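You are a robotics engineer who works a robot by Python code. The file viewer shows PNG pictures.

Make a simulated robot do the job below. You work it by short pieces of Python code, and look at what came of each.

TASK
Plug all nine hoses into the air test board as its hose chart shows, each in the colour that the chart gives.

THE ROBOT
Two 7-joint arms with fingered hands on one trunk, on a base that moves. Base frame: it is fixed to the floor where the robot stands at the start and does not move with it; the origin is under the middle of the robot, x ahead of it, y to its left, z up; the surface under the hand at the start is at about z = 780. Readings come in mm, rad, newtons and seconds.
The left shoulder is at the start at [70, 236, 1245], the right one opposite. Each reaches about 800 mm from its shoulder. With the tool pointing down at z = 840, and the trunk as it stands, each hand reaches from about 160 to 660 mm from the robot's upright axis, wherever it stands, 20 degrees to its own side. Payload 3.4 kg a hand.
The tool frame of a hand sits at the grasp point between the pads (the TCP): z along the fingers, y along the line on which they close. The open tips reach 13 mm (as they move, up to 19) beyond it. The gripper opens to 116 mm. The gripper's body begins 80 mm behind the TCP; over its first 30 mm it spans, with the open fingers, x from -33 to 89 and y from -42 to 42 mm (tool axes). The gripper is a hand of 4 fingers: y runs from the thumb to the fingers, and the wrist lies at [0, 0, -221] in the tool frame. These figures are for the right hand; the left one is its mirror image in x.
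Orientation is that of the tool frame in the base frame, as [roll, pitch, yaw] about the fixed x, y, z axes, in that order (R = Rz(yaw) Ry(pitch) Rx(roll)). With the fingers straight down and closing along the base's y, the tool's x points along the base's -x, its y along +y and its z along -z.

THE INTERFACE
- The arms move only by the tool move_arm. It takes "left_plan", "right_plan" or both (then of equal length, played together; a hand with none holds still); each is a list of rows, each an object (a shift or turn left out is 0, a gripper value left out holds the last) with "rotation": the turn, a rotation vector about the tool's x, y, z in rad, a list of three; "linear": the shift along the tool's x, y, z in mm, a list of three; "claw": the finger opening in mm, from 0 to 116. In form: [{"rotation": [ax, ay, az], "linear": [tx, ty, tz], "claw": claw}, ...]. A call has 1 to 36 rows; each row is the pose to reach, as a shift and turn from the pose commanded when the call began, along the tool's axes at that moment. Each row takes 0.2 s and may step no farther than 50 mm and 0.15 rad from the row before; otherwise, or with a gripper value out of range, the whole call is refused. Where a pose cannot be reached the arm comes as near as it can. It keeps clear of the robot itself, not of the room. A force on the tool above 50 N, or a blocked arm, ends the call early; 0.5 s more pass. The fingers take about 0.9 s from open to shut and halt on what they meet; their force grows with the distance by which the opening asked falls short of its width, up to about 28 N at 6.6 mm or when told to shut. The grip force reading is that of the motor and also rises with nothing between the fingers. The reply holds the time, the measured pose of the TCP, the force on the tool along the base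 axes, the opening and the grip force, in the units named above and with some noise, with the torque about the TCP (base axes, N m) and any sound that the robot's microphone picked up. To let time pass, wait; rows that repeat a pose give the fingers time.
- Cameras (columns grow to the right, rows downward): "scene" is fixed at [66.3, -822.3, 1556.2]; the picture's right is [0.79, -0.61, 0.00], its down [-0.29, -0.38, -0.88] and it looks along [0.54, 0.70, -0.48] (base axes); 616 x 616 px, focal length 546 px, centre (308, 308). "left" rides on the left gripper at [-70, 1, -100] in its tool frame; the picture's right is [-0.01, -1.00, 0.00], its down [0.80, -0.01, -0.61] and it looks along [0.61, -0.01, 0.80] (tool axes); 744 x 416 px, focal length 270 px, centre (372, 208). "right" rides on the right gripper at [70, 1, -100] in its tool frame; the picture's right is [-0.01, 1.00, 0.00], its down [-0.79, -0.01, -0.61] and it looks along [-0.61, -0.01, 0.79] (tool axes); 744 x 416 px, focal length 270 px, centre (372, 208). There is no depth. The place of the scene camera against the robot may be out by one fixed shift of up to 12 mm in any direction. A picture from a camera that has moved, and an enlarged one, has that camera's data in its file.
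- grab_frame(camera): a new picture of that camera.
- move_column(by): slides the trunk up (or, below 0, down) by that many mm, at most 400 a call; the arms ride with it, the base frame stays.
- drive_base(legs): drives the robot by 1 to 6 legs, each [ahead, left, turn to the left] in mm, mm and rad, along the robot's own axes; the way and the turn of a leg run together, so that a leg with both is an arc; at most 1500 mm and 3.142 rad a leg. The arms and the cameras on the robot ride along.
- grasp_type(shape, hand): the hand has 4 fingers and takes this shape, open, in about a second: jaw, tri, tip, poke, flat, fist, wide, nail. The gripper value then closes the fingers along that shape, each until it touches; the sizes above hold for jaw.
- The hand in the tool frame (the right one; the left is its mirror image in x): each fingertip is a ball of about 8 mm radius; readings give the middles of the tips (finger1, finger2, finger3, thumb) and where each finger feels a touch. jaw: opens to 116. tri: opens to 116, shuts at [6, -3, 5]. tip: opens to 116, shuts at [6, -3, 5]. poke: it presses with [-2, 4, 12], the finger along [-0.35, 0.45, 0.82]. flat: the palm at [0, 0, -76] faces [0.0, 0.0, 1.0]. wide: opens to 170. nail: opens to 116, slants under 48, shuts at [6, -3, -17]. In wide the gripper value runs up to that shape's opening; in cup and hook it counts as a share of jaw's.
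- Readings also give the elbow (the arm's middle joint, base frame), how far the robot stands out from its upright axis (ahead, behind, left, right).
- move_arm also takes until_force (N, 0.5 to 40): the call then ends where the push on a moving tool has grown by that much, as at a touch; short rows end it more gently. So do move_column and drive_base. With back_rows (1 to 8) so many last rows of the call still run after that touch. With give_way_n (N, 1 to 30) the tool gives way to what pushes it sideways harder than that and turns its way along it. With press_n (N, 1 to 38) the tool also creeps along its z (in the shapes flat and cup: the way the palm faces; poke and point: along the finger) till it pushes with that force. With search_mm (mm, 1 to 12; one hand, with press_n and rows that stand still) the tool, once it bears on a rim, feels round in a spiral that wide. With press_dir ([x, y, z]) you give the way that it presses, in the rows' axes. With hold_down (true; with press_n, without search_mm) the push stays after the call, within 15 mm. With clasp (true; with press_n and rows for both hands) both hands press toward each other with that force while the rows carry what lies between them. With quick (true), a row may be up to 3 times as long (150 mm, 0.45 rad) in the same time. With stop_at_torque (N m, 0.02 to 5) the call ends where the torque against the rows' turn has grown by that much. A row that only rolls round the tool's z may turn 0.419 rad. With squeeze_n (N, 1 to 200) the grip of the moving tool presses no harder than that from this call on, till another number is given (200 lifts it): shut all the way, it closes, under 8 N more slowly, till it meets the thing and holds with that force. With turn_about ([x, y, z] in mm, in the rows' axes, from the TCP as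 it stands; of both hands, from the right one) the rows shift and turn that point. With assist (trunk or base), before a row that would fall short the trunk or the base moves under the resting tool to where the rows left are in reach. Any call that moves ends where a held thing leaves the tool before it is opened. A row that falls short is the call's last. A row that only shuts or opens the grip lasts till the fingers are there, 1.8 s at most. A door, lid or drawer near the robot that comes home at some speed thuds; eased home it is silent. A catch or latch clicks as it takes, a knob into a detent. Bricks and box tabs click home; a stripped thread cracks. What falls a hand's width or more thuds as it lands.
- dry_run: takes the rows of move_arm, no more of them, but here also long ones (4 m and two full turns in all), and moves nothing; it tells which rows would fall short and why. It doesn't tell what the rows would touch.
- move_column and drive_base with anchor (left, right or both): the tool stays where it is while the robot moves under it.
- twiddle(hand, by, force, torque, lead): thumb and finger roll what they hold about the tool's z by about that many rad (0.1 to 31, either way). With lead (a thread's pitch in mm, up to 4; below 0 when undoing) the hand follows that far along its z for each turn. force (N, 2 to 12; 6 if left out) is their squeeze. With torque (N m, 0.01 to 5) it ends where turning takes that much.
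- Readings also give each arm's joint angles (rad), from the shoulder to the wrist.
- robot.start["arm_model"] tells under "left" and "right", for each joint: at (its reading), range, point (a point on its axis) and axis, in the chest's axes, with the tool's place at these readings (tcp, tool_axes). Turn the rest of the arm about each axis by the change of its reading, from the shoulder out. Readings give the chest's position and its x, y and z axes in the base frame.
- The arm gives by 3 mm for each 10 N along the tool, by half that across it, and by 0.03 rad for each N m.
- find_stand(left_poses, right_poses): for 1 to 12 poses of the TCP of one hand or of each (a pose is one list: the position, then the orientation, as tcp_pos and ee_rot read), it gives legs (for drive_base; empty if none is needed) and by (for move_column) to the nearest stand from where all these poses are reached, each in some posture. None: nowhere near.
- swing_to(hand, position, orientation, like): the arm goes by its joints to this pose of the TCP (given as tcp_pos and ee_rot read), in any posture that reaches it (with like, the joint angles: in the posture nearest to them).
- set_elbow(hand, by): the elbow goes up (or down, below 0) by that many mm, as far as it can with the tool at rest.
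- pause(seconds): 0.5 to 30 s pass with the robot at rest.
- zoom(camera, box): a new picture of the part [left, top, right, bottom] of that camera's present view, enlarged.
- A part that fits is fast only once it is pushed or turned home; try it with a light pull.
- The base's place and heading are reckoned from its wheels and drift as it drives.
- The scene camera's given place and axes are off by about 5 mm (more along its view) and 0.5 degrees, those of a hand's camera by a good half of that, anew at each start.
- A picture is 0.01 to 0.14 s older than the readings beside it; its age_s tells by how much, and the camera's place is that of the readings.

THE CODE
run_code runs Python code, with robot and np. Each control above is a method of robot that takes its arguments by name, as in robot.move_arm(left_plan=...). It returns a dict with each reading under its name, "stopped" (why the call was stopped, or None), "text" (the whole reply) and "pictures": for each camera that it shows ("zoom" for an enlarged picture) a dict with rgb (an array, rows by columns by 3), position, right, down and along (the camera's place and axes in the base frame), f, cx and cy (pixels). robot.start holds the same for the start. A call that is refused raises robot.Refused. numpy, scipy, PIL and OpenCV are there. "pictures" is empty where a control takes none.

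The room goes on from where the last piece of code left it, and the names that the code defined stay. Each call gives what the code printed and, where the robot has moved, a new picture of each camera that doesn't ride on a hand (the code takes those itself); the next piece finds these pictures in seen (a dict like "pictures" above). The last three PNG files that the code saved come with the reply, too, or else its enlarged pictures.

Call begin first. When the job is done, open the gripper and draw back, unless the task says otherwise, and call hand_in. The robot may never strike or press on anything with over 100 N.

Request:
begin()

```text
The code runs in /workdir/runs/start0.
t: 0.0
left_tcp_pos: [506.6, 116.7, 1357.4]
left_ee_rot: [3.14, 0.0, 3.141]
left_ft_force: [-1.3, 0.2, -0.6]
left_ft_torque: [0.02, -0.02, 0.01]
left_finger_gap: 116.0
left_gripper_force: 0.0
left_shape: jaw
left_fingertips: [[-18.3, 66.3, 5.0], [19.2, 66.2, 5.1], [19.1, -66.3, 4.6], [-18.9, -65.4, 4.9]]
left_joint angles: [2.367, 0.14, -1.941, 0.721, -0.867, 2.009, -0.979]
left_elbow: [269.3, 247.2, 1434.5]
right_tcp_pos: [395.9, -185.9, 1431.3]
right_ee_rot: [3.139, 0.0, 3.141]
right_ft_force: [0.7, 0.3, 0.6]
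right_ft_torque: [0.0, 0.0, 0.0]
right_finger_gap: 115.8
right_gripper_force: 0.0
right_shape: jaw
right_fingertips: [[18.2, 65.6, 5.1], [-18.0, 66.3, 4.7], [-18.6, -66.4, 4.9], [18.7, -66.1, 4.5]]
right_joint angles: [2.913, 0.278, -2.466, 1.087, 2.745, -2.009, -1.105]
right_elbow: [153.0, -295.5, 1503.3]
trunk travel left (down, up): [-752.0, 188.0]
robot x, y, heading: [-0.5, 1.4, -0.001]
stands out: [603.0, 263.0, 322.0, 369.0]
chest position: [2.4, 0.8, 1245.2]
chest axes: [[1.0, 0.0, -0.0026], [0.0, 1.0, 0.0003], [0.0026, -0.0003, 1.0]]
at 0 s; pictures: scene
```

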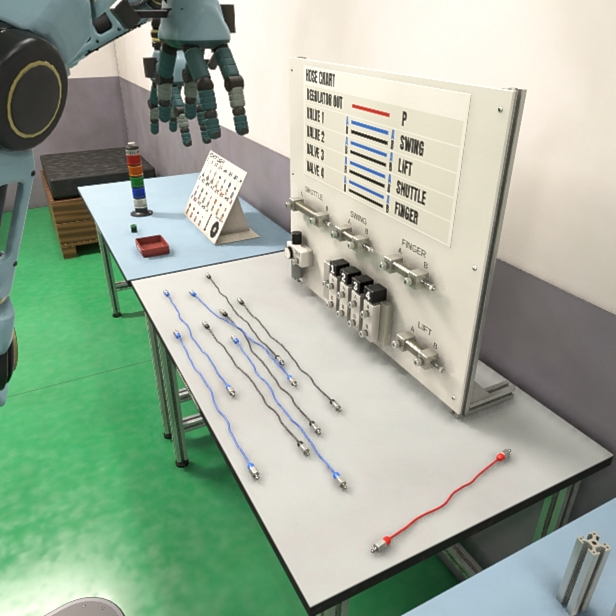

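```python
import os
from PIL import Image
print(robot.start.keys())
print(robot.start['arm_model'])
def save(p,name):
    Image.fromarray(np.asarray(p['rgb']).astype(np.uint8)).save(name)
r=robot.zoom(camera='scene',box=[285,55,485,255]); save(r['pictures']['zoom'],'z1.png'); print(r['pictures']['zoom']['rgb'].shape, {k:v for k,v in r['pictures']['zoom'].items() if k!='rgb'})
r=robot.zoom(camera='scene',box=[275,180,475,380]); save(r['pictures']['zoom'],'z2.png')
r=robot.zoom(camera='scene',box=[140,260,380,500]); save(r['pictures']['zoom'],'z3.png')
```

```text
dict_keys(['stopped', 'text', 't', 'left_tcp_pos', 'left_ee_rot', 'left_ft_force', 'left_ft_torque', 'left_finger_gap', 'left_gripper_force', 'left_shape', 'left_fingertips', 'left_joint angles', 'left_elbow', 'right_tcp_pos', 'right_ee_rot', 'right_ft_force', 'right_ft_torque', 'right_finger_gap', 'right_gripper_force', 'right_shape', 'right_fingertips', 'right_joint angles', 'right_elbow', 'trunk travel left (down, up)', 'robot x, y, heading', 'stands out', 'chest position', 'chest axes', 'pictures', 'arm_model'])
{'left': {'at': [2.36632, 0.14015, -1.94028, 0.72065, -0.86691, 2.00852, -0.97983], 'range': [[-1.15192, 2.96706], [-0.40143, 2.56563], [-2.56563, 2.56563], [0.03491, 2.51327], [-2.86234, 2.86234], [-2.00713, 2.00713], [-3.00197, 3.00197]], 'point': [[66.8, 169.5, 0.2], [66.8, 236.4, 0.2], [123.5, 247.9, 58.4], [265.9, 248.2, 189.5], [344.3, 221.7, 247.9], [499.1, 117.7, 336.3], [499.4, 117.7, 281.3]], 'axis': [[0.0, -1.0, 0.0003], [-0.716, 0.0002, 0.6981], [-0.6913, -0.1398, -0.7089], [0.6324, 0.3574, -0.6872], [-0.75, 0.5043, -0.428], [0.5569, 0.8306, 0.0028], [-0.0053, 0.0002, 1.0]], 'slides': [False, False, False, False, False, False, False], 'tcp': [500.3, 117.6, 114.8], 'tool_axes': [[-1.0, -0.0003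, -0.0053], [-0.0003, 1.0, -0.0002], [0.0053, -0.0002, -1.0]]}, 'right': {'at': [2.91313, 0.27751, -2.46667, 1.08664, 2.7461, -2.00975, -1.10427], 'range': [[-1.15192, 2.96706], [-0.40143, 2.56563], [-2.56563, 2.56563], [0.03491, 2.51327], [-2.86234, 2.86234], [-2.00713, 2.00713], [-3.00197, 3.00197]], 'point': [[66.8, -168.9, 0.3], [66.8, -235.8, 0.3], [84.5, -258.2, 77.2], [148.7, -293.4, 256.5], [221.9, -269.1, 322.0], [388.6, -185.6, 410.6], [388.8, -185.5, 355.6]], 'axis': [[0.0, -1.0, 0.0003], [0.9746, -0.0001, -0.224], [0.2154, -0.2737, 0.9374], [-0.561, 0.751, 0.3482], [0.8077, 0.4044, 0.4291], [0.4478, -0.8941, -0.0002], [0.004, 0.0022, -1.0]], 'slides': [False, False, False, False, False, False, False], 'tcp': [389.5, -185.1, 189.2], 'tool_axes': [[-1.0, 0.0023, -0.004], [0.0023, 1.0, 0.0022], [0.004, 0.0022, -1.0]]}}
(616, 616, 3) {'position': array([  66.3, -822.3, 1556.2]), 'right': array([ 0.7922, -0.6103,  0.    ]), 'down': array([-0.2904, -0.3769, -0.8795]), 'along': array([ 0.5368,  0.6968, -0.4758]), 'f': 1683.0, 'cx': 70.8, 'cy': 779.2, 'age_s': 0.116}
at 0 s; pictures: z1.png, z2.png, z3.png
```

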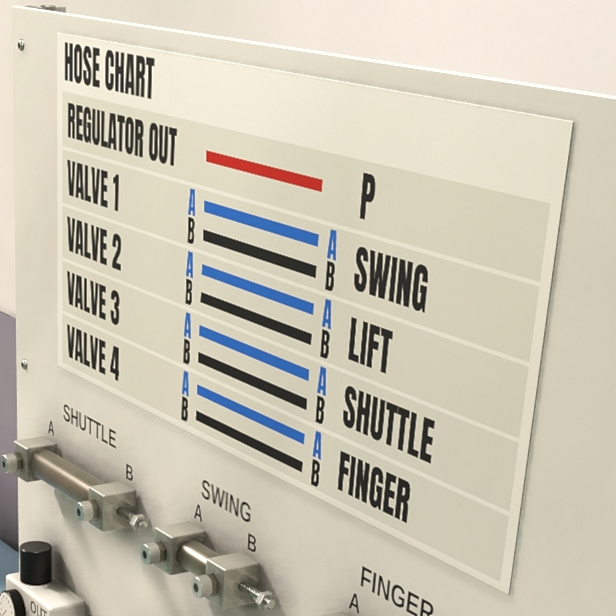

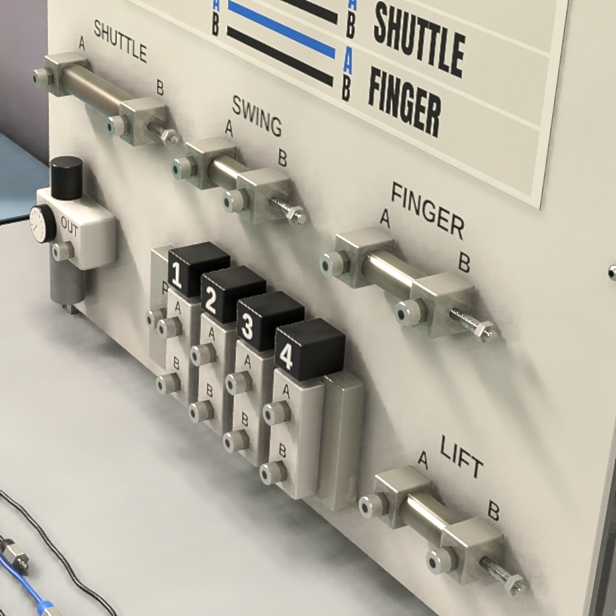

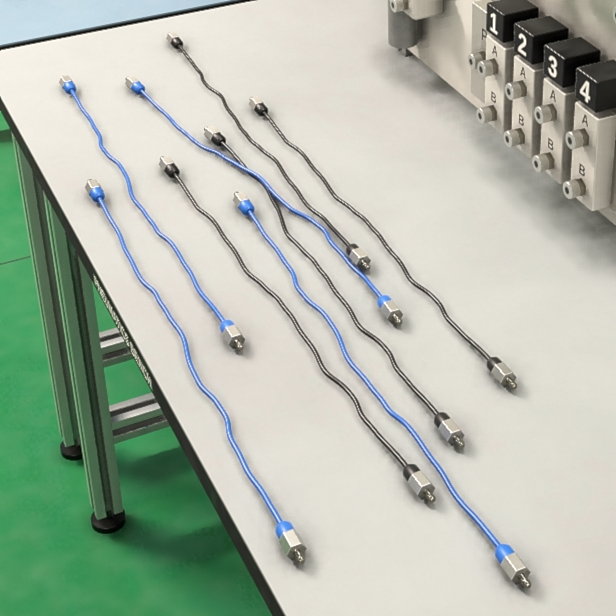

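```python
r=robot.zoom(camera='scene',box=[360,430,530,570]); save(r['pictures']['zoom'],'z1.png')
pl=robot.grab_frame(camera='left')['pictures']['left']; save(pl,'l.png')
pr=robot.grab_frame(camera='right')['pictures']['right']; save(pr,'r.png')
print({k:v for k,v in pl.items() if k!='rgb'})
print({k:v for k,v in pr.items() if k!='rgb'})
print({k:v for k,v in robot.start['pictures']['scene'].items() if k!='rgb'})
```

```text
{'position': array([ 575.4,  116.2, 1456.5]), 'right': array([ 9.5e-03, -1.0e+00, -1.0e-04]), 'down': array([-0.7957, -0.0077,  0.6057]), 'along': array([-0.6057, -0.0057, -0.7957]), 'f': 270.2, 'cx': 372.0, 'cy': 208.0, 'age_s': 0.047}
{'position': array([ 329.8, -182.8, 1530. ]), 'right': array([0.0108, 0.9999, 0.0024]), 'down': array([ 0.7956, -0.01  ,  0.6058]), 'along': array([ 0.6058, -0.0046, -0.7956]), 'f': 270.2, 'cx': 372.0, 'cy': 208.0, 'age_s': 0.024}
{'position': array([  66.3, -822.3, 1556.2]), 'right': array([ 0.7922, -0.6103,  0.    ]), 'down': array([-0.2904, -0.3769, -0.8795]), 'along': array([ 0.5368,  0.6968, -0.4758]), 'f': 546.4, 'cx': 308.0, 'cy': 308.0, 'age_s': 0.116}
at 0 s; pictures: z1.png, l.png, r.png
```

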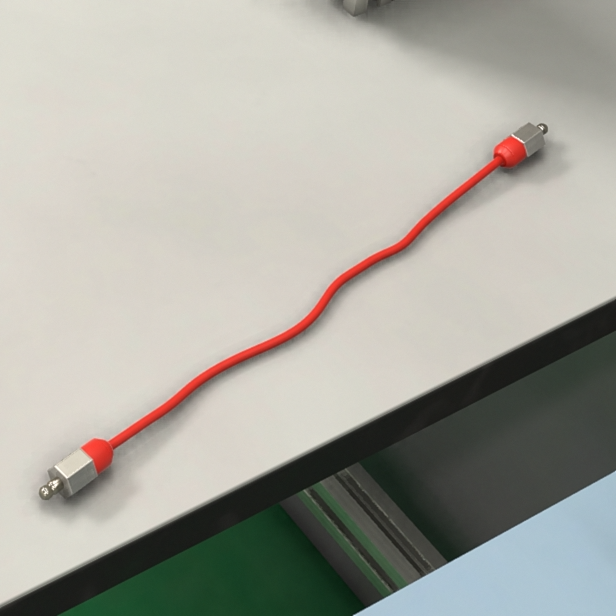

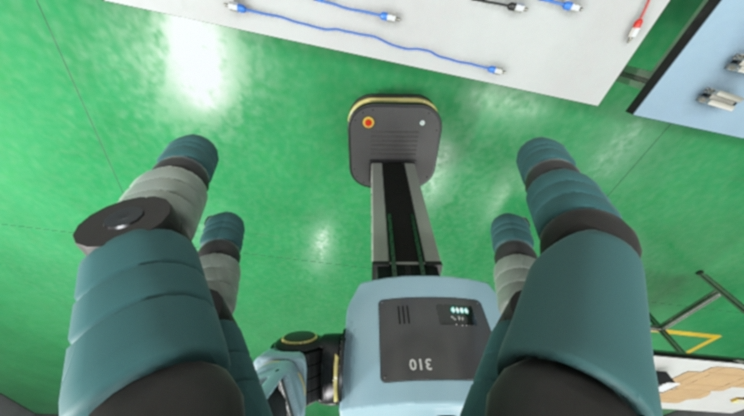

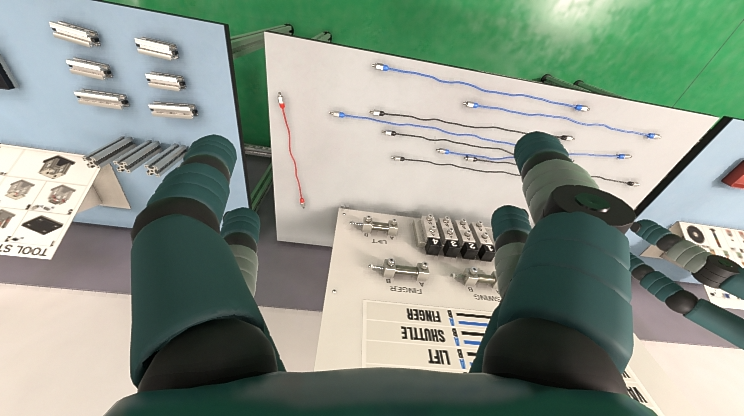

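```python
from scipy.spatial.transform import Rotation as Rot
import cv2, time
np.set_printoptions(precision=2,suppress=True,linewidth=150)
def ray(p,u,v):
    d=np.array(p['along'])+np.array(p['right'])*(u-p['cx'])/p['f']+np.array(p['down'])*(v-p['cy'])/p['f']
    return np.array(p['position'],float),d/np.linalg.norm(d)
def onz(p,u,v,z):
    o,d=ray(p,u,v); return o+d*(z-o[2])/d[2]
def onplane(p,u,v,p0,n):
    o,d=ray(p,u,v); return o+d*np.dot(p0-o,n)/np.dot(d,n)
def proj(p,X):
    X=np.asarray(X,float)-np.array(p['position']); z=X@np.array(p['along'])
    return np.stack([p['cx']+p['f']*(X@np.array(p['right']))/z,p['cy']+p['f']*(X@np.array(p['down']))/z],-1)
def tri(obs):
    A=np.zeros((3,3));b=np.zeros(3)
    rs=[ray(*o) for o in obs]
    for o,d in rs:
        M=np.eye(3)-np.outer(d,d);A+=M;b+=M@o
    X=np.linalg.solve(A,b)
    return X,[round(float(np.linalg.norm(np.cross(X-o,d))),1) for o,d in rs]
S0=robot.start['pictures']['scene']
print('corner',tri([(S0,309,609),(pr,265,33),(pl,598,105)]))
print('corner2',tri([(S0,613,455),(pr,277,240)]))
print('red1',tri([(S0,380,546),(pr,281,99),(pl,633,34)]))
print('red2',tri([(S0,505,454),(pr,303,205)]))
print('blue',tri([(S0,254,473),(pr,379,67),(pl,497,70)]))
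print('blue',tri([(S0,176,333),(pr,583,108),(pl,232,6)]))
for n,(u,v) in dict(c1=(309,609),c2=(613,455),c3=(131,281),bb=(462,415)).items(): print(n,onz(S0,u,v,780))
z=robot.zoom(camera='right',box=[320,180,540,310])['pictures']['zoom']; save(z,'z1.png'); zR=z
print(z['rgb'].shape)
```

```text
corner (array([ 379.43, -430.77,  782.41]), [8.3, 4.6, 4.4])
corner2 (array([1040.24, -547.61,  788.12]), [1.7, 1.7])
red1 (array([ 526.91, -421.47,  794.22]), [3.6, 1.7, 2.3])
red2 (array([ 869.64, -419.07,  794.49]), [3.7, 3.7])
blue (array([ 454.4 , -162.52,  791.84]), [6.7, 3.4, 3.8])
blue (array([561.77, 390.99, 792.37]), [8.7, 6.9, 5.3])
c1 [ 372.06 -427.81  780.  ]
c2 [1047.84 -544.76  780.  ]
c3 [595.08 817.07 780.  ]
bb [ 908.59 -282.12  780.  ]
(416, 744, 3)
at 0 s; pictures: z1.png
```

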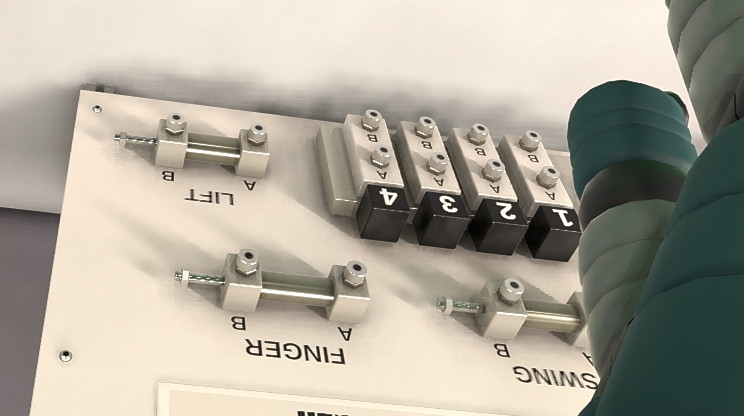

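```python
def row(lin=(0,0,0),rot=(0,0,0),claw=None):
    d={'linear':[float(x) for x in lin],'rotation':[float(x) for x in rot]}
    if claw is not None: d['claw']=float(claw)
    return d
ims=[]
for sh in ['tri','tip','nail']:
    r=robot.grasp_type(shape=sh,hand='right'); print(sh,r['right_fingertips'],r['right_finger_gap'])
    for c in [40,14]:
        r=robot.move_arm(right_plan=[row(claw=c)]*2); print(c,r['right_fingertips'],r['right_finger_gap'])
    p=robot.grab_frame(camera='right')['pictures']['right']; save(p,sh+'.png')
print(r['text'])
```

```text
tri [[18.2, 65.6, 5.1], [-18.0, 66.3, 4.7], [-18.6, -66.4, 4.9], [18.7, -66.1, 4.5]] 115.8
40 [[18.9, 28.3, 5.2], [-18.7, 28.3, 4.7], [-18.4, -27.6, 5.1], [19.3, -27.9, 5.2]] 40.0
14 [[18.7, 14.7, 5.5], [-19.2, 14.2, 4.6], [-18.3, -15.3, 5.0], [19.0, -15.8, 5.4]] 13.7
tip [[19.0, 64.0, 6.4], [-19.7, 64.5, 5.1], [-19.3, -64.4, 4.7], [18.7, -65.4, 4.9]] 115.6
40 [[18.8, 26.8, 3.5], [-18.7, 27.0, 4.3], [-18.2, -27.0, 4.4], [19.0, -27.3, 5.3]] 39.2
14 [[18.5, 13.9, 4.4], [-18.9, 14.1, 3.5], [-19.5, -13.8, 3.6], [19.5, -14.2, 4.0]] 13.0
nail [[19.3, 64.1, 4.9], [-18.8, 64.2, 5.1], [-19.2, -64.5, 5.3], [19.5, -66.3, 4.4]] 115.6
40 [[19.2, 25.0, -16.1], [-19.4, 24.9, -15.6], [-18.6, -24.9, -16.1], [19.0, -26.2, -16.4]] 39.2
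14 [[19.0, 15.4, -17.6], [-19.8, 14.8, -18.0], [-18.7, -15.7, -18.0], [18.9, -14.8, -17.2]] 14.7
t: 13.2
left_tcp_pos: [505.9, 117.6, 1357.3]
left_ee_rot: [3.14, 0.0, 3.141]
left_ft_force: [0.2, 0.3, -0.3]
left_mean force: [-0.21, -0.15, 0.02]
left_ft_torque: [0.01, -0.01, 0.01]
left_finger_gap: 116.0
left_gripper_force: 0.0
left_shape: jaw
left_fingertips: [[-18.3, 66.3, 5.0], [19.2, 66.2, 5.1], [19.1, -66.3, 4.6], [-18.9, -65.4, 4.9]]
left_joint angles: [2.367, 0.141, -1.939, 0.724, -0.866, 2.009, -0.977]
left_elbow: [268.3, 245.1, 1432.9]
right_tcp_pos: [396.3, -185.6, 1431.5]
right_ee_rot: [3.139, 0.0, 3.141]
right_ft_force: [-0.6, 0.3, -0.1]
right_mean force: [-0.14, -0.29, 0.25]
right_ft_torque: [-0.01, -0.02, -0.03]
right_finger_gap: 14.7
right_gripper_force: 0.0
right_shape: nail
right_fingertips: [[19.0, 15.4, -17.6], [-19.8, 14.8, -18.0], [-18.7, -15.7, -18.0], [18.9, -14.8, -17.2]]
right_joint angles: [2.915, 0.279, -2.463, 1.089, 2.747, -2.012, -1.1]
right_elbow: [151.7, -291.6, 1500.4]
right joints allow a turn about the tool's z of: [4.014, -1.92]
trunk travel left (down, up): [-752.0, 188.0]
robot x, y, heading: [-0.5, 1.4, -0.001]
stands out: [602.0, 263.0, 322.0, 369.0]
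chest position: [2.4, 0.8, 1245.2]
chest axes: [[1.0, 0.0, -0.0025], [0.0, 1.0, 0.0003], [0.0025, -0.0003, 1.0]]
at 13 s; pictures: scene, tri.png, tip.png, nail.png
```

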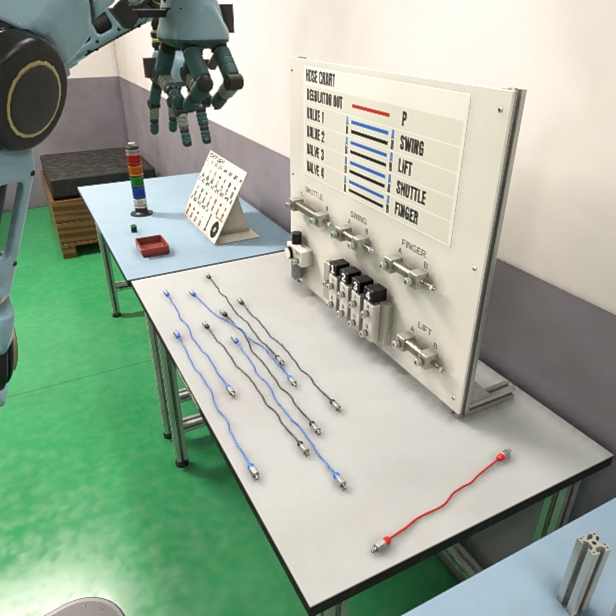

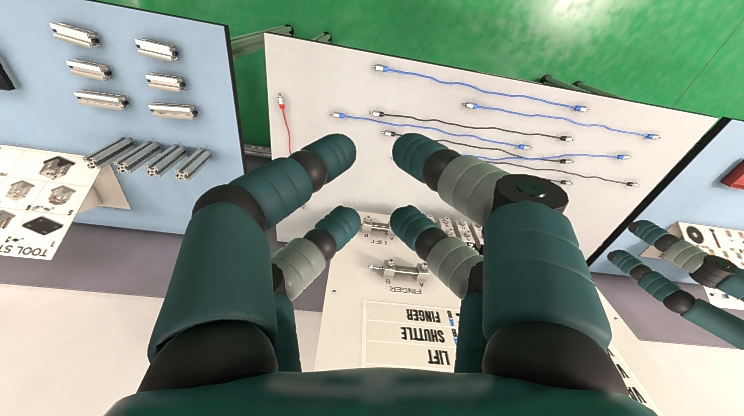

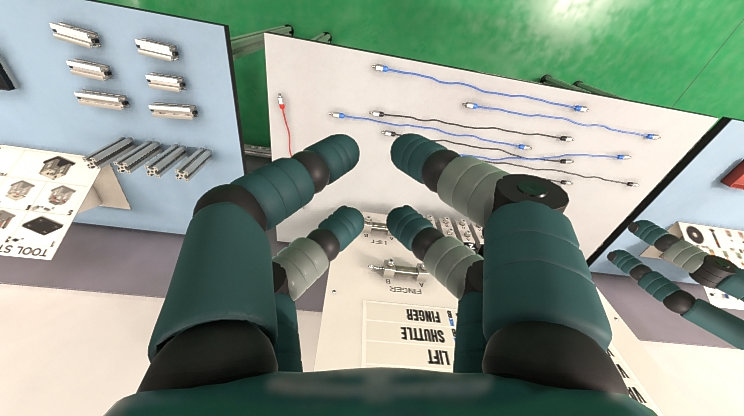

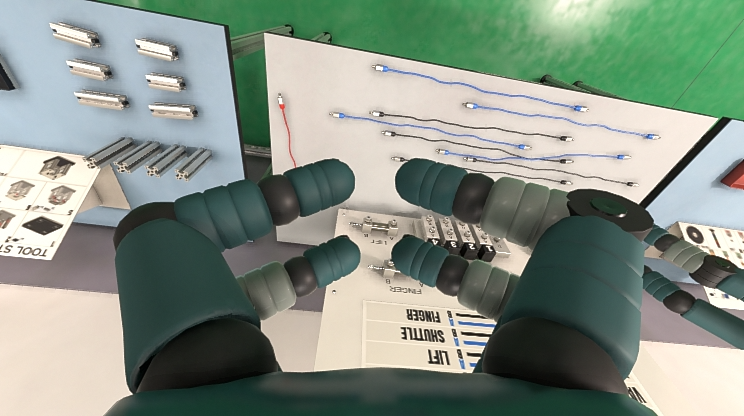

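```python
r=robot.grasp_type(shape='jaw',hand='right')
zS=robot.zoom(camera='scene',box=[275,180,475,380])['pictures']['zoom']
obs={'LB':((436,562),(176,120)),'LA':((368,505),(258,130)),'FB':((405,313),(248,257)),'FA':((330,264),(357,268)),'SwB':((230,201),(514,286)),
'4A':((271,412),(380,153)),'4B':((268,473),(372,115)),'3A':((234,382),(438,159)),'3B':((231,440),(425,122)),'2A':((198,354),(493,166)),'2B':((196,411),(478,129)),'1A':((165,326),(548,174)),'1B':((163,383),(530,137))}
th=np.radians(-10.15); U=np.array([np.cos(th),np.sin(th),0]);V=np.array([-np.sin(th),np.cos(th),0])
for k,(a,b) in obs.items():
    X,e=tri([(zS,*a),(zR,*b)]); print(k,X,e,round(X@U,1),round(X@V,1))
for z in (150,200,250,300): print(z,onz(pl,394,95,z),onz(pl,394,160,z))
z3=robot.zoom(camera='scene',box=[140,260,380,500])['pictures']['zoom']
ends={'b1':((95,187),(292,549)),'b2':((68,85),(233,336)),'b3':((133,85),(392,311)),'b4':((243,203),(516,571)),'k1':((167,166),(422,485)),'k2':((213,135),(451,433)),'k3':((175,40),(359,259)),'k4':((257,105),(504,376))}
for k,(a,b) in ends.items():
    A=onz(z3,*a,790);B=onz(z3,*b,790); print(k,np.array([A@U,A@V]),np.array([B@U,B@V]),np.linalg.norm(A-B))
```

```text
LB [ 842.52 -196.1   900.84] [1.7, 1.7] 863.9 -44.6
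LA [ 853.43 -119.15  904.39] [1.2, 1.2] 861.1 33.1
FB [ 850.06 -138.59 1066.34] [0.2, 0.2] 861.2 13.4
FA [ 864.99  -51.07 1066.7 ] [1.0, 1.0] 860.4 102.2
SwB [ 884.54   77.97 1069.4 ] [0.4, 0.4] 857.0 232.6
4A [858.97  -8.36 931.5 ] [1.8, 1.8] 847.0 143.1
4B [861.18  -5.74 874.34] [1.1, 1.1] 848.7 146.1
3A [869.13  46.66 930.45] [0.9, 0.9] 847.3 199.1
3B [867.89  46.02 878.04] [0.8, 0.8] 846.2 198.2
2A [876.4   98.69 932.3 ] [1.3, 1.3] 845.3 251.6
2B [876.49  99.23 878.74] [1.2, 1.2] 845.3 252.1
1A [884.57 150.9  935.06] [1.3, 1.3] 844.1 304.4
1B [884.81 151.63 880.78] [1.9, 1.9] 844.2 305.2
150 [236.44  11.71 150.  ] [-95.09  -7.83 150.  ]
200 [249.41  15.7  200.  ] [-69.43  -3.08 200.  ]
250 [262.38  19.7  250.  ] [-43.77   1.66 250.  ]
300 [275.36  23.7  300.  ] [-18.11   6.41 300.  ]
b1 [481.88 497.3 ] [468.98 -77.68] 575.1282414959858
b2 [518.43 747.75] [520.69 185.22] 562.536971855612
b3 [588.17 711.51] [663.8  153.41] 563.2005672645341
b4 [609.48 394.67] [ 604.3 -172.1] 566.7939344481447
k1 [563.44 504.78] [584.37 -62.16] 567.3231771289077
k2 [631.5 548. ] [632.86 -19.37] 567.3627097077175
k3 [674.14 811.57] [672.76 244.9 ] 566.6694208504371
k4 [702.24 593.54] [707.96  24.17] 569.3997464570967
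at 14 s; pictures: scene, 023_zoom.png, 024_zoom.png
```

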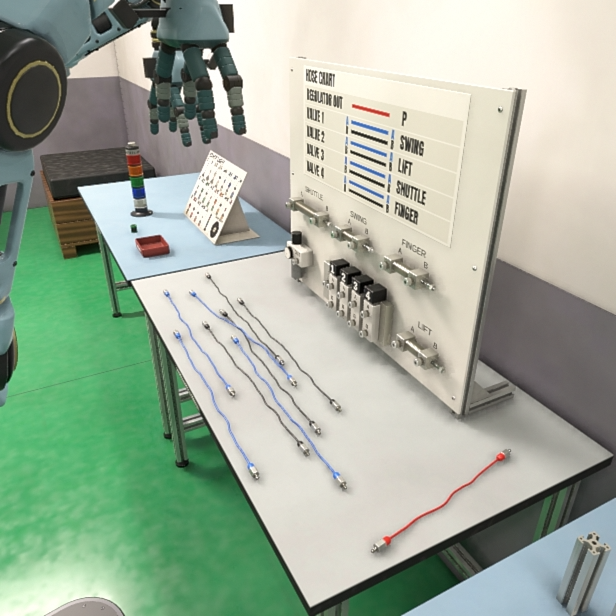

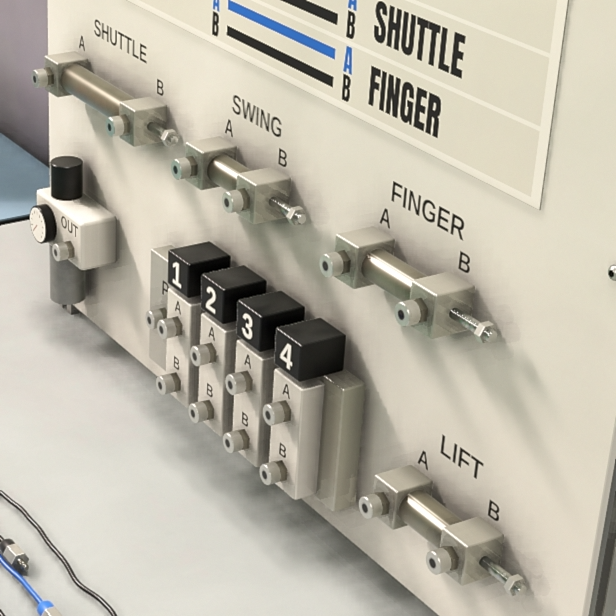

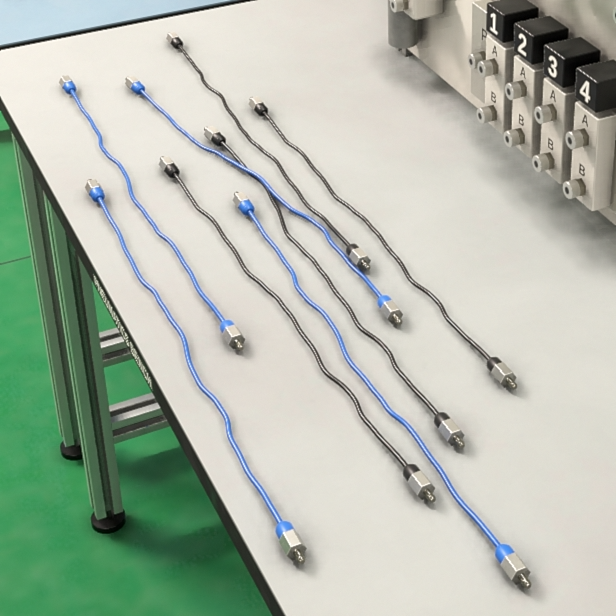

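```python
Q=np.stack([U,V,np.array([0,0,1.])],1)   # table axes in the base frame
def B(p): return Q@np.asarray(p,float)
def T(p): return Q.T@np.asarray(p,float)
last={}
def upd(r):
    global last
    last=r; return r
upd(robot.pause(seconds=0.5))
def pose(h,r=None):
    r=r or last
    return np.array(r[h+'_tcp_pos'],float),Rot.from_euler('xyz',r[h+'_ee_rot']).as_matrix()
def Rtool(yaw=0,tilt=0,roll=0):
    # yaw (deg) of the plug direction from +U; tilt: fingers lean forward; roll about the plug axis
    R0=np.diag([-1.,1,-1])
    return Q@Rot.from_euler('z',yaw,degrees=True).as_matrix()@Rot.from_euler('x',roll,degrees=True).as_matrix()@Rot.from_euler('y',-tilt,degrees=True).as_matrix()@R0
def plan(h,p,R=None,step=30,astep=0.12,claw=None,rv=None):
    p0,R0=pose(h)
    lin=R0.T@(np.asarray(p)-p0)
    if rv is None: rv=np.zeros(3) if R is None else Rot.from_matrix(R0.T@R).as_rotvec()
    n=int(max(1,np.ceil(np.linalg.norm(lin)/step),np.ceil(np.linalg.norm(rv)/astep)))
    return [row(lin*(i+1)/n,rv*(i+1)/n,claw) for i in range(n)]
def goto(h,p,R=None,step=30,astep=0.12,claw=None,**kw):
    for it in range(4):
        rows=plan(h,p,R,step,astep,claw)
        r=upd(robot.move_arm(**{h+'_plan':rows[:36]},**kw))
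        if r['stopped']: print('STOP',r['stopped']); break
        if len(rows)<=36: break
    return r
def st(h='right'):
    p,R=pose(h); e=Rot.from_matrix(Q.T@R@np.diag([-1.,1,-1])).as_euler('xyz',degrees=True)
    print(h,'UVz',T(p),'rpy',e,'F',T(last[h+'_ft_force']),'gap',last[h+'_finger_gap'],'gf',last[h+'_gripper_force'],'q',np.array(last[h+'_joint angles']),'elb',T(last[h+'_elbow']))
def cam(c='right'): return robot.grab_frame(camera=c)['pictures'][c]
def zoom(c,box): return robot.zoom(camera=c,box=[float(b) for b in box])['pictures']['zoom']
print(robot.dry_run(left_plan=plan('left',[300,420,1250]))['text'])
r=goto('left',[300,420,1250]); st('left')
```

```text
left hand would fall short: row 11, 12, 13 (row 11: joint 1, 6 at its end (1 is at the shoulder); short by 23.0 mm and 0.0 rad; another posture of the arm reaches the last pose; with assist the robot looks for a place from which the rows are in reach)
left fingertips at the last pose, as now bent (base frame): [[318.0, 485.0, 1244.0], [280.0, 485.0, 1244.0], [280.0, 353.0, 1244.0], [318.0, 353.0, 1244.0]]
left UVz [ 276.51  410.35 1271.  ] rpy [ 0.09  0.06 10.12] F [-0.31  1.16 -0.2 ] gap 116.0 gf 0.0 q [ 2.95  1.24 -2.31  1.88 -1.02  2.02 -0.96] elb [  22.46  501.61 1349.2 ]
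at 18 s; pictures: scene
```

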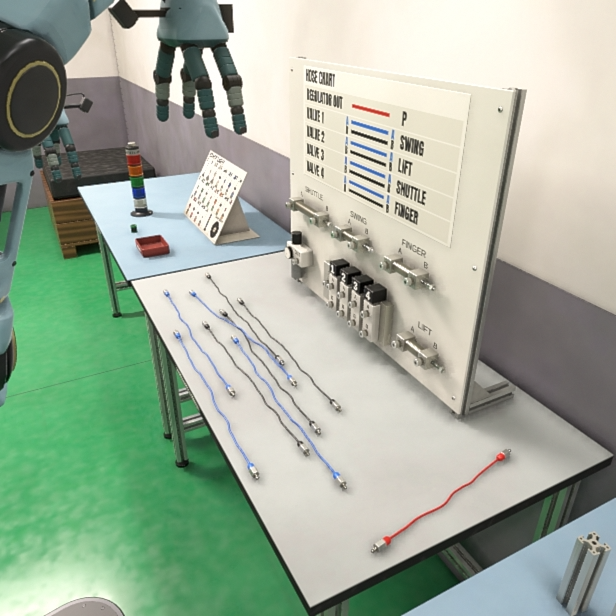

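```python
from scipy.optimize import least_squares
AM=robot.start['arm_model']
def fk(h,q,pts=False):
    m=AM[h]; R=np.eye(3); t=np.zeros(3); P=[]
    for i in range(7):
        a=np.array(m['axis'][i]);a=a/np.linalg.norm(a);p=np.array(m['point'][i])
        P.append(R@p+t)
        Ri=Rot.from_rotvec(a*(q[i]-m['at'][i])).as_matrix()
        t=R@(p-Ri@p)+t; R=R@Ri
    p=R@np.array(m['tcp'])+t; Rt=R@np.array(m['tool_axes']).T
    return (p,Rt,np.array(P)) if pts else (p,Rt)
def chest(r=None):
    r=r or last
    return np.array(r['chest position']),np.array(r['chest axes']).T
c,C=chest()
for h in ('left','right'):
    p,R=fk(h,last[h+'_joint angles']); print(C@p+c,last[h+'_tcp_pos'])
def ik(h,p,R,q0,w=0.02):
    rg=np.array(AM[h]['range']); mid=rg.mean(1); half=(rg[:,1]-rg[:,0])/2
    def f(q):
        pp,RR=fk(h,q)
        return np.r_[(pp-p),200*Rot.from_matrix(RR.T@R).as_rotvec(),3*((q-mid)/half)**4]
    s=least_squares(f,np.clip(q0,rg[:,0]+1e-3,rg[:,1]-1e-3),bounds=(rg[:,0],rg[:,1]))
    return s.x,np.linalg.norm(s.fun[:6])
rng=np.random.default_rng(0)
rg=np.array(AM['right']['range'])
for tgt in ([550,-236,880-1245],[550,-236,1066-1345],[400,-236,790-1245]):
    print(tgt)
    seenq=[]
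    for k in range(12):
        q,e=ik('right',np.array(tgt),np.diag([-1.,1,-1]),rng.uniform(rg[:,0],rg[:,1]))
        if e<2 and not any(np.abs(q-s).max()<0.2 for s in seenq):
            seenq.append(q); print(q,round(e,1),fk('right',q,True)[2][3])
```

```text
[ 342.79  356.65 1270.93] [344.5, 355.2, 1271.0]
[ 392.93 -182.93 1433.06] [395.7, -183.7, 1431.9]
[550, -236, -365]
[ 1.3   0.65 -1.61  1.23 -1.71  1.31  2.18] 0.0 [ 293.2  -378.88  -62.36]
[ 1.8  -0.4   2.55  1.23 -2.2  -0.88 -2.05] 0.1 [ 323.24 -143.63   37.67]
[ 1.26  0.65 -1.55  1.23  1.39 -1.34 -0.97] 0.0 [ 291.13 -378.87  -69.39]
[550, -236, -279]
[ 1.51  0.71 -1.66  1.35  1.55 -1.44 -0.93] 0.0 [ 291.96 -392.93  -16.07]
[ 1.54  0.71 -1.71  1.35 -1.56  1.41  2.21] 0.0 [ 292.62 -392.48  -10.33]
[ 0.81 -0.35  0.44  1.35  2.54  1.99  1.22] 0.1 [ 274.86 -153.44 -159.6 ]
[400, -236, -455]
[ 0.74  0.93 -1.3   1.79 -2.14  1.28  2.44] 0.0 [ 197.1  -439.24 -131.16]
[ 0.04 -0.29  0.22  1.79  2.84  1.75  1.3 ] 0.1 [ 105.29 -163.3  -262.19]
at 18 s; pictures: none, as the robot has not moved
```

```python
def base(r=None):
    r=r or last; x,y,h=r['robot x, y, heading']; return T([x,y,0])[:2],h
def drive_to(u,v,**kw):
    x,y,h=last['robot x, y, heading']; t=B([u,v,0])[:2]-np.array([x,y])
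    a=np.cos(h)*t[0]+np.sin(h)*t[1]; l=-np.sin(h)*t[0]+np.cos(h)*t[1]
    dh=th-h
    if abs(dh)>0.02:
        r=upd(robot.drive_base(legs=[[0,0,float(dh)]],**kw)); return drive_to(u,v,**kw)
    r=upd(robot.drive_base(legs=[[float(a),float(l),float(dh)]],**kw))
    print('base',base(),r['stopped']); return r
r=drive_to(150,380)
r=goto('right',B([560,150,1200]),Rtool(0)); st()
p=cam(); save(p,'r.png'); save(cam('left'),'l.png')
```

```text
base (array([149.68, 385.1 ]), -0.163) None
right UVz [ 559.79  147.36 1200.2 ] rpy [ 0.03  0.17 -0.03] F [0.24 0.35 0.6 ] gap 115.3 gf 0.1 q [ 2.53  0.97 -2.13  1.92  2.13 -1.66 -0.73] elb [ 335.98  -61.96 1377.3 ]
at 25 s; pictures: scene, r.png, l.png
```

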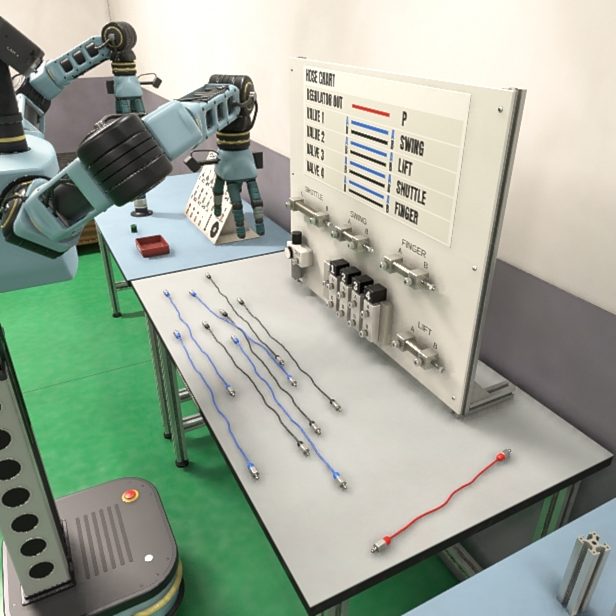

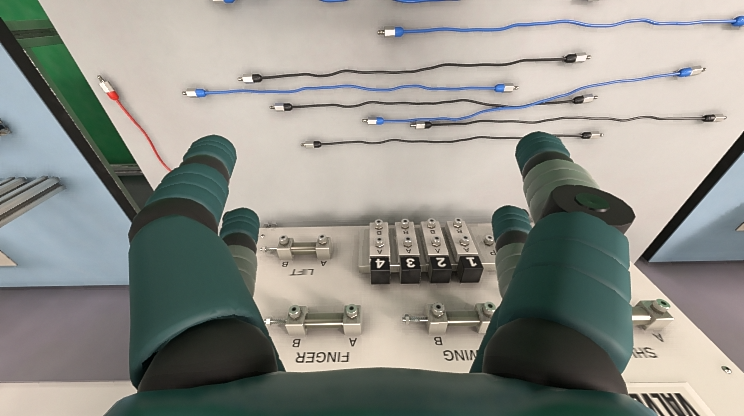

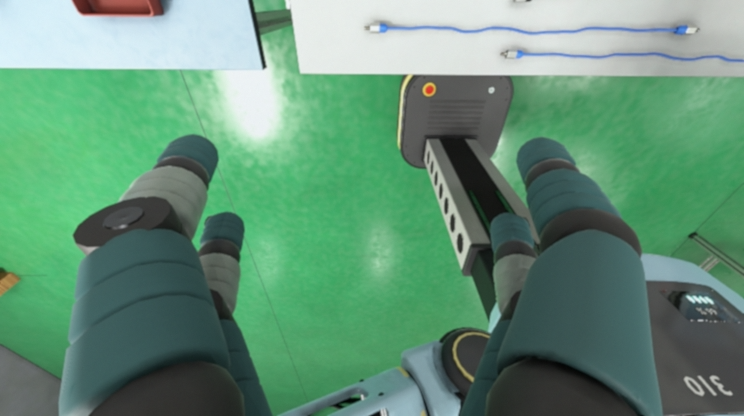

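```python
r=drive_to(260,385)
r=goto('right',B([700,230,980]),Rtool(0)); st()
def saver(p,name):  # hand pictures turned upright
    Image.fromarray(np.asarray(p['rgb'])[::-1,::-1].astype(np.uint8)).save(name)
p=cam(); save(p,'r.png'); print(last['chest position'],last['stands out'])
```

```text
base (array([259.24, 386.53]), -0.176) None
right UVz [698.51 227.66 980.5 ] rpy [ 0.02 -0.11 -0.2 ] F [-0.47 -0.19 -0.1 ] gap 115.3 gf 0.1 q [ 1.99  0.69 -2.19  1.93  1.77 -1.15 -0.47] elb [ 543.98   -6.03 1323.  ]
[324.7, 331.9, 1245.2] [486.0, 263.0, 560.0, 464.0]
at 30 s; pictures: scene, r.png
```

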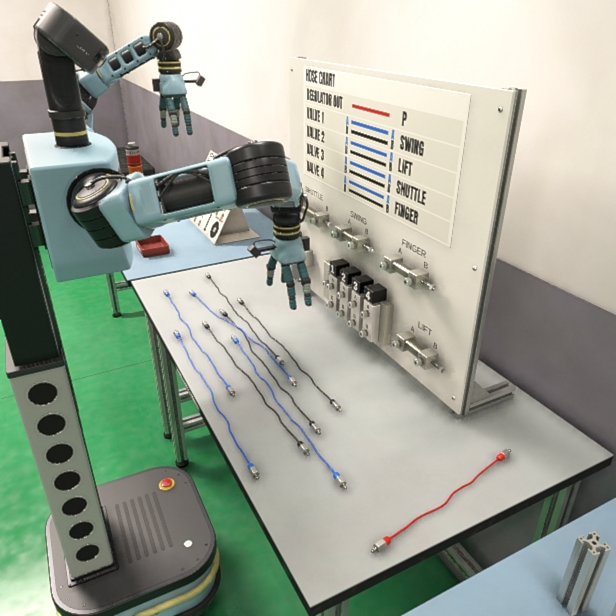

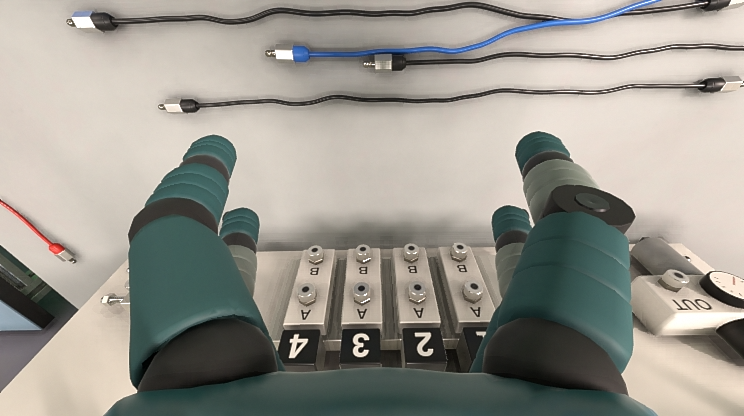

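```python
def zat(c,X,w,p=None):
    p=p or cam(c); u,v=proj(p,X); H,W=p['rgb'].shape[:2]; h=w*H/W
    u=np.clip(u,w/2,W-w/2); v=np.clip(v,h/2,H-h/2)
    return zoom(c,[u-w/2,v-h/2,u+w/2,v+h/2])
z=zoom('right',[270,215,518,354]); save(z,'z1.png')
z=zoom('right',[240,30,426,134]); save(z,'z2.png')
r=goto('right',B([715,350,930]),Rtool(0)); st()
p=cam(); z=zoom('right',[186,200,558,408]); save(z,'z3.png')
```

```text
right UVz [714.31 349.96 929.6 ] rpy [ 0.02 -0.17  0.32] F [1.   0.08 0.3 ] gap 115.3 gf 0.0 q [ 1.78  0.25 -2.12  1.6   1.78 -1.08 -0.33] elb [ 595.92  104.45 1287.6 ]
at 32 s; pictures: scene, z1.png, z2.png, z3.png
```

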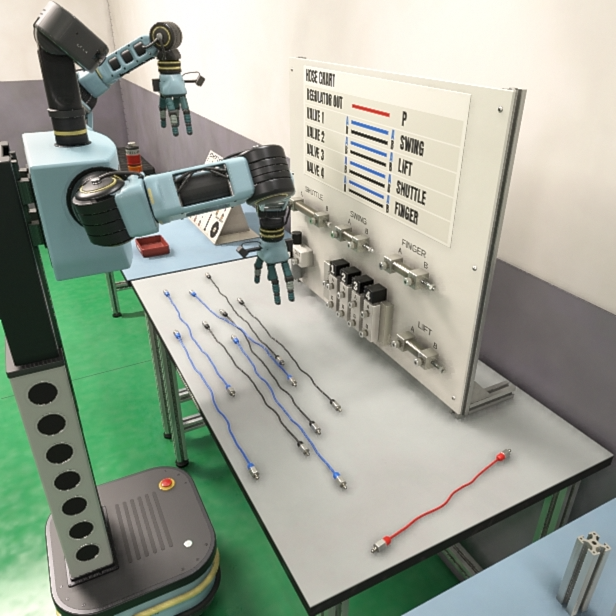

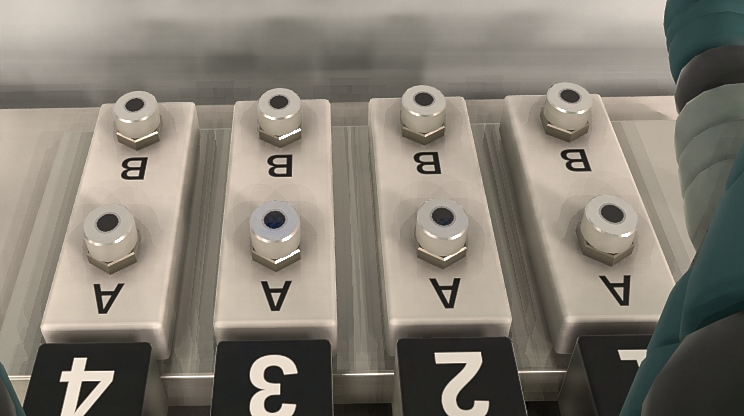

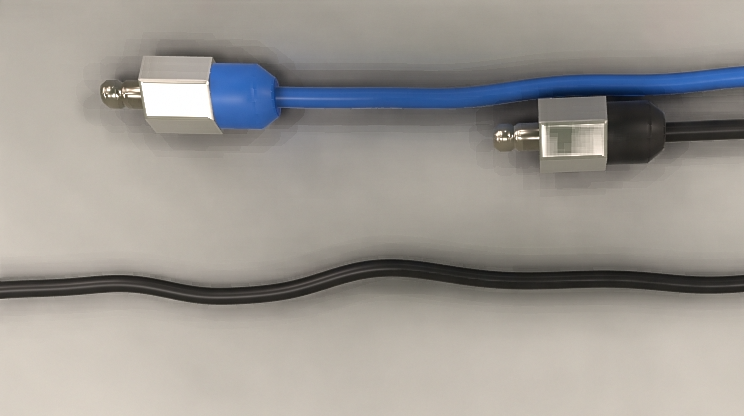

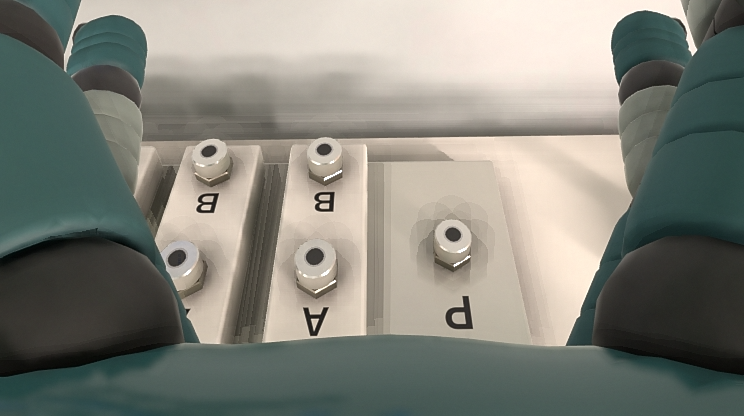

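```python
from PIL import ImageDraw
def meanpose(h='right',n=3):
    ps=[];rs=[]
    for i in range(n):
        r=upd(robot.pause(seconds=0.5)); p,R=pose(h); ps.append(p); rs.append(R)
    return np.mean(ps,0),Rot.from_matrix(np.array(rs)).mean().as_matrix()
views=[]
def snap(box=(124,100,620,377)):
    p,R=meanpose()
    z=zoom('right',box); views.append(dict(p=p,R=R,z=z)); return z
g=robot.grab_frame(camera='right'); print(g.keys())
for (u,v,zz,yaw,tilt) in [(715,350,930,0,0),(720,460,950,0,15),(700,460,1100,0,15),(700,280,1100,0,15),(700,80,1100,0,15),(700,0,930,0,15),(700,200,920,0,15),(700,120,920,25,10),(700,330,920,-20,25)]:
    r=goto('right',B([u,v,zz]),Rtool(yaw,tilt)); st(); snap()
W=Image.new('RGB',(744*2,416*5))
for i,vw in enumerate(views): W.paste(Image.fromarray(vw['z']['rgb']),((i%2)*744,(i//2)*416))
W.save('m.png')
for vw in views[:3]:
    print(vw['R'].T@(vw['z']['position']-vw['p']),vw['R'].T@vw['z']['along'],vw['R'].T@vw['z']['right'])
```

```text
dict_keys(['stopped', 'text', 'taken', 'pictures'])
right UVz [716.62 352.91 930.5 ] rpy [-0.03 -0.17 -0.25] F [ 1.04 -0.12  0.2 ] gap 115.3 gf 0.2 q [ 1.78  0.25 -2.11  1.59  1.78 -1.08 -0.33] elb [ 596.92  103.41 1289.2 ]
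right UVz [716.75 458.89 949.8 ] rpy [ -0.09 -14.73   0.09] F [ 0.23 -0.16 -0.8 ] gap 115.3 gf 0.1 q [ 1.84 -0.07 -2.08  1.52  1.61 -1.06  0.  ] elb [ 594.98  194.8  1300.7 ]
right UVz [ 701.53  458.81 1099.4 ] rpy [  0.09 -14.9    0.09] F [-0.72  0.07 -0.2 ] gap 115.3 gf 0.1 q [ 2.09  0.04 -1.86  1.6   1.83 -1.29 -0.08] elb [ 574.68  165.77 1374.7 ]
right UVz [ 698.69  281.13 1098.9 ] rpy [  0.32 -14.84   0.03] F [ 0.27 -0.36  0.3 ] gap 115.3 gf 0.1 q [ 2.2   0.65 -1.99  2.08  1.74 -1.26 -0.24] elb [ 522.42    0.88 1373.9 ]
right UVz [ 698.68   79.77 1100.5 ] rpy [  0.21 -14.84   0.15] F [ 0.02 -0.1  -0.7 ] gap 115.3 gf 0.1 q [ 2.3   1.34 -2.12  2.15  1.61 -1.44 -0.79] elb [ 399.33 -112.79 1287.7 ]
right UVz [702.01  -0.7  931.3 ] rpy [ -0.15 -15.41   0.15] F [ 0.64 -0.19  0.4 ] gap 115.3 gf 0.1 q [ 1.94  1.48 -2.28  2.    1.3  -1.03 -0.97] elb [ 378.82 -121.95 1243.7 ]
right UVz [700.89 199.03 919.4 ] rpy [  0.03 -14.95  -0.14] F [ 0.15  1.45 -0.4 ] gap 115.3 gf 0.0 q [ 1.72  0.92 -2.08  2.12  1.16 -1.1  -0.25] elb [ 514.47  -53.47 1252.9 ]
right UVz [698.74 119.71 921.6 ] rpy [ -0.21 -10.03  24.79] F [-0.27  0.36  0.8 ] gap 115.3 gf 0.0 q [ 1.73  1.17 -2.1   2.04  1.36 -1.04 -1.09] elb [ 457.91  -92.15 1252.1 ]
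right UVz [700.48 329.6  918.8 ] rpy [  0.09 -24.69 -20.25] F [ 0.02 -0.1  -1.  ] gap 115.3 gf 0.1 q [ 1.5   0.37 -1.92  1.93  0.96 -1.43  0.48] elb [ 591.71   76.88 1221.3 ]
[ 68.8    1.73 -98.01] [-0.61 -0.    0.8 ] [-0.01  1.   -0.  ]
[ 70.62   2.64 -99.94] [-0.61 -0.01  0.8 ] [-0.01  1.   -0.  ]
[ 70.01   1.53 -98.61] [-0.61 -0.01  0.8 ] [-0.01  1.    0.  ]
at 60 s; pictures: scene
```

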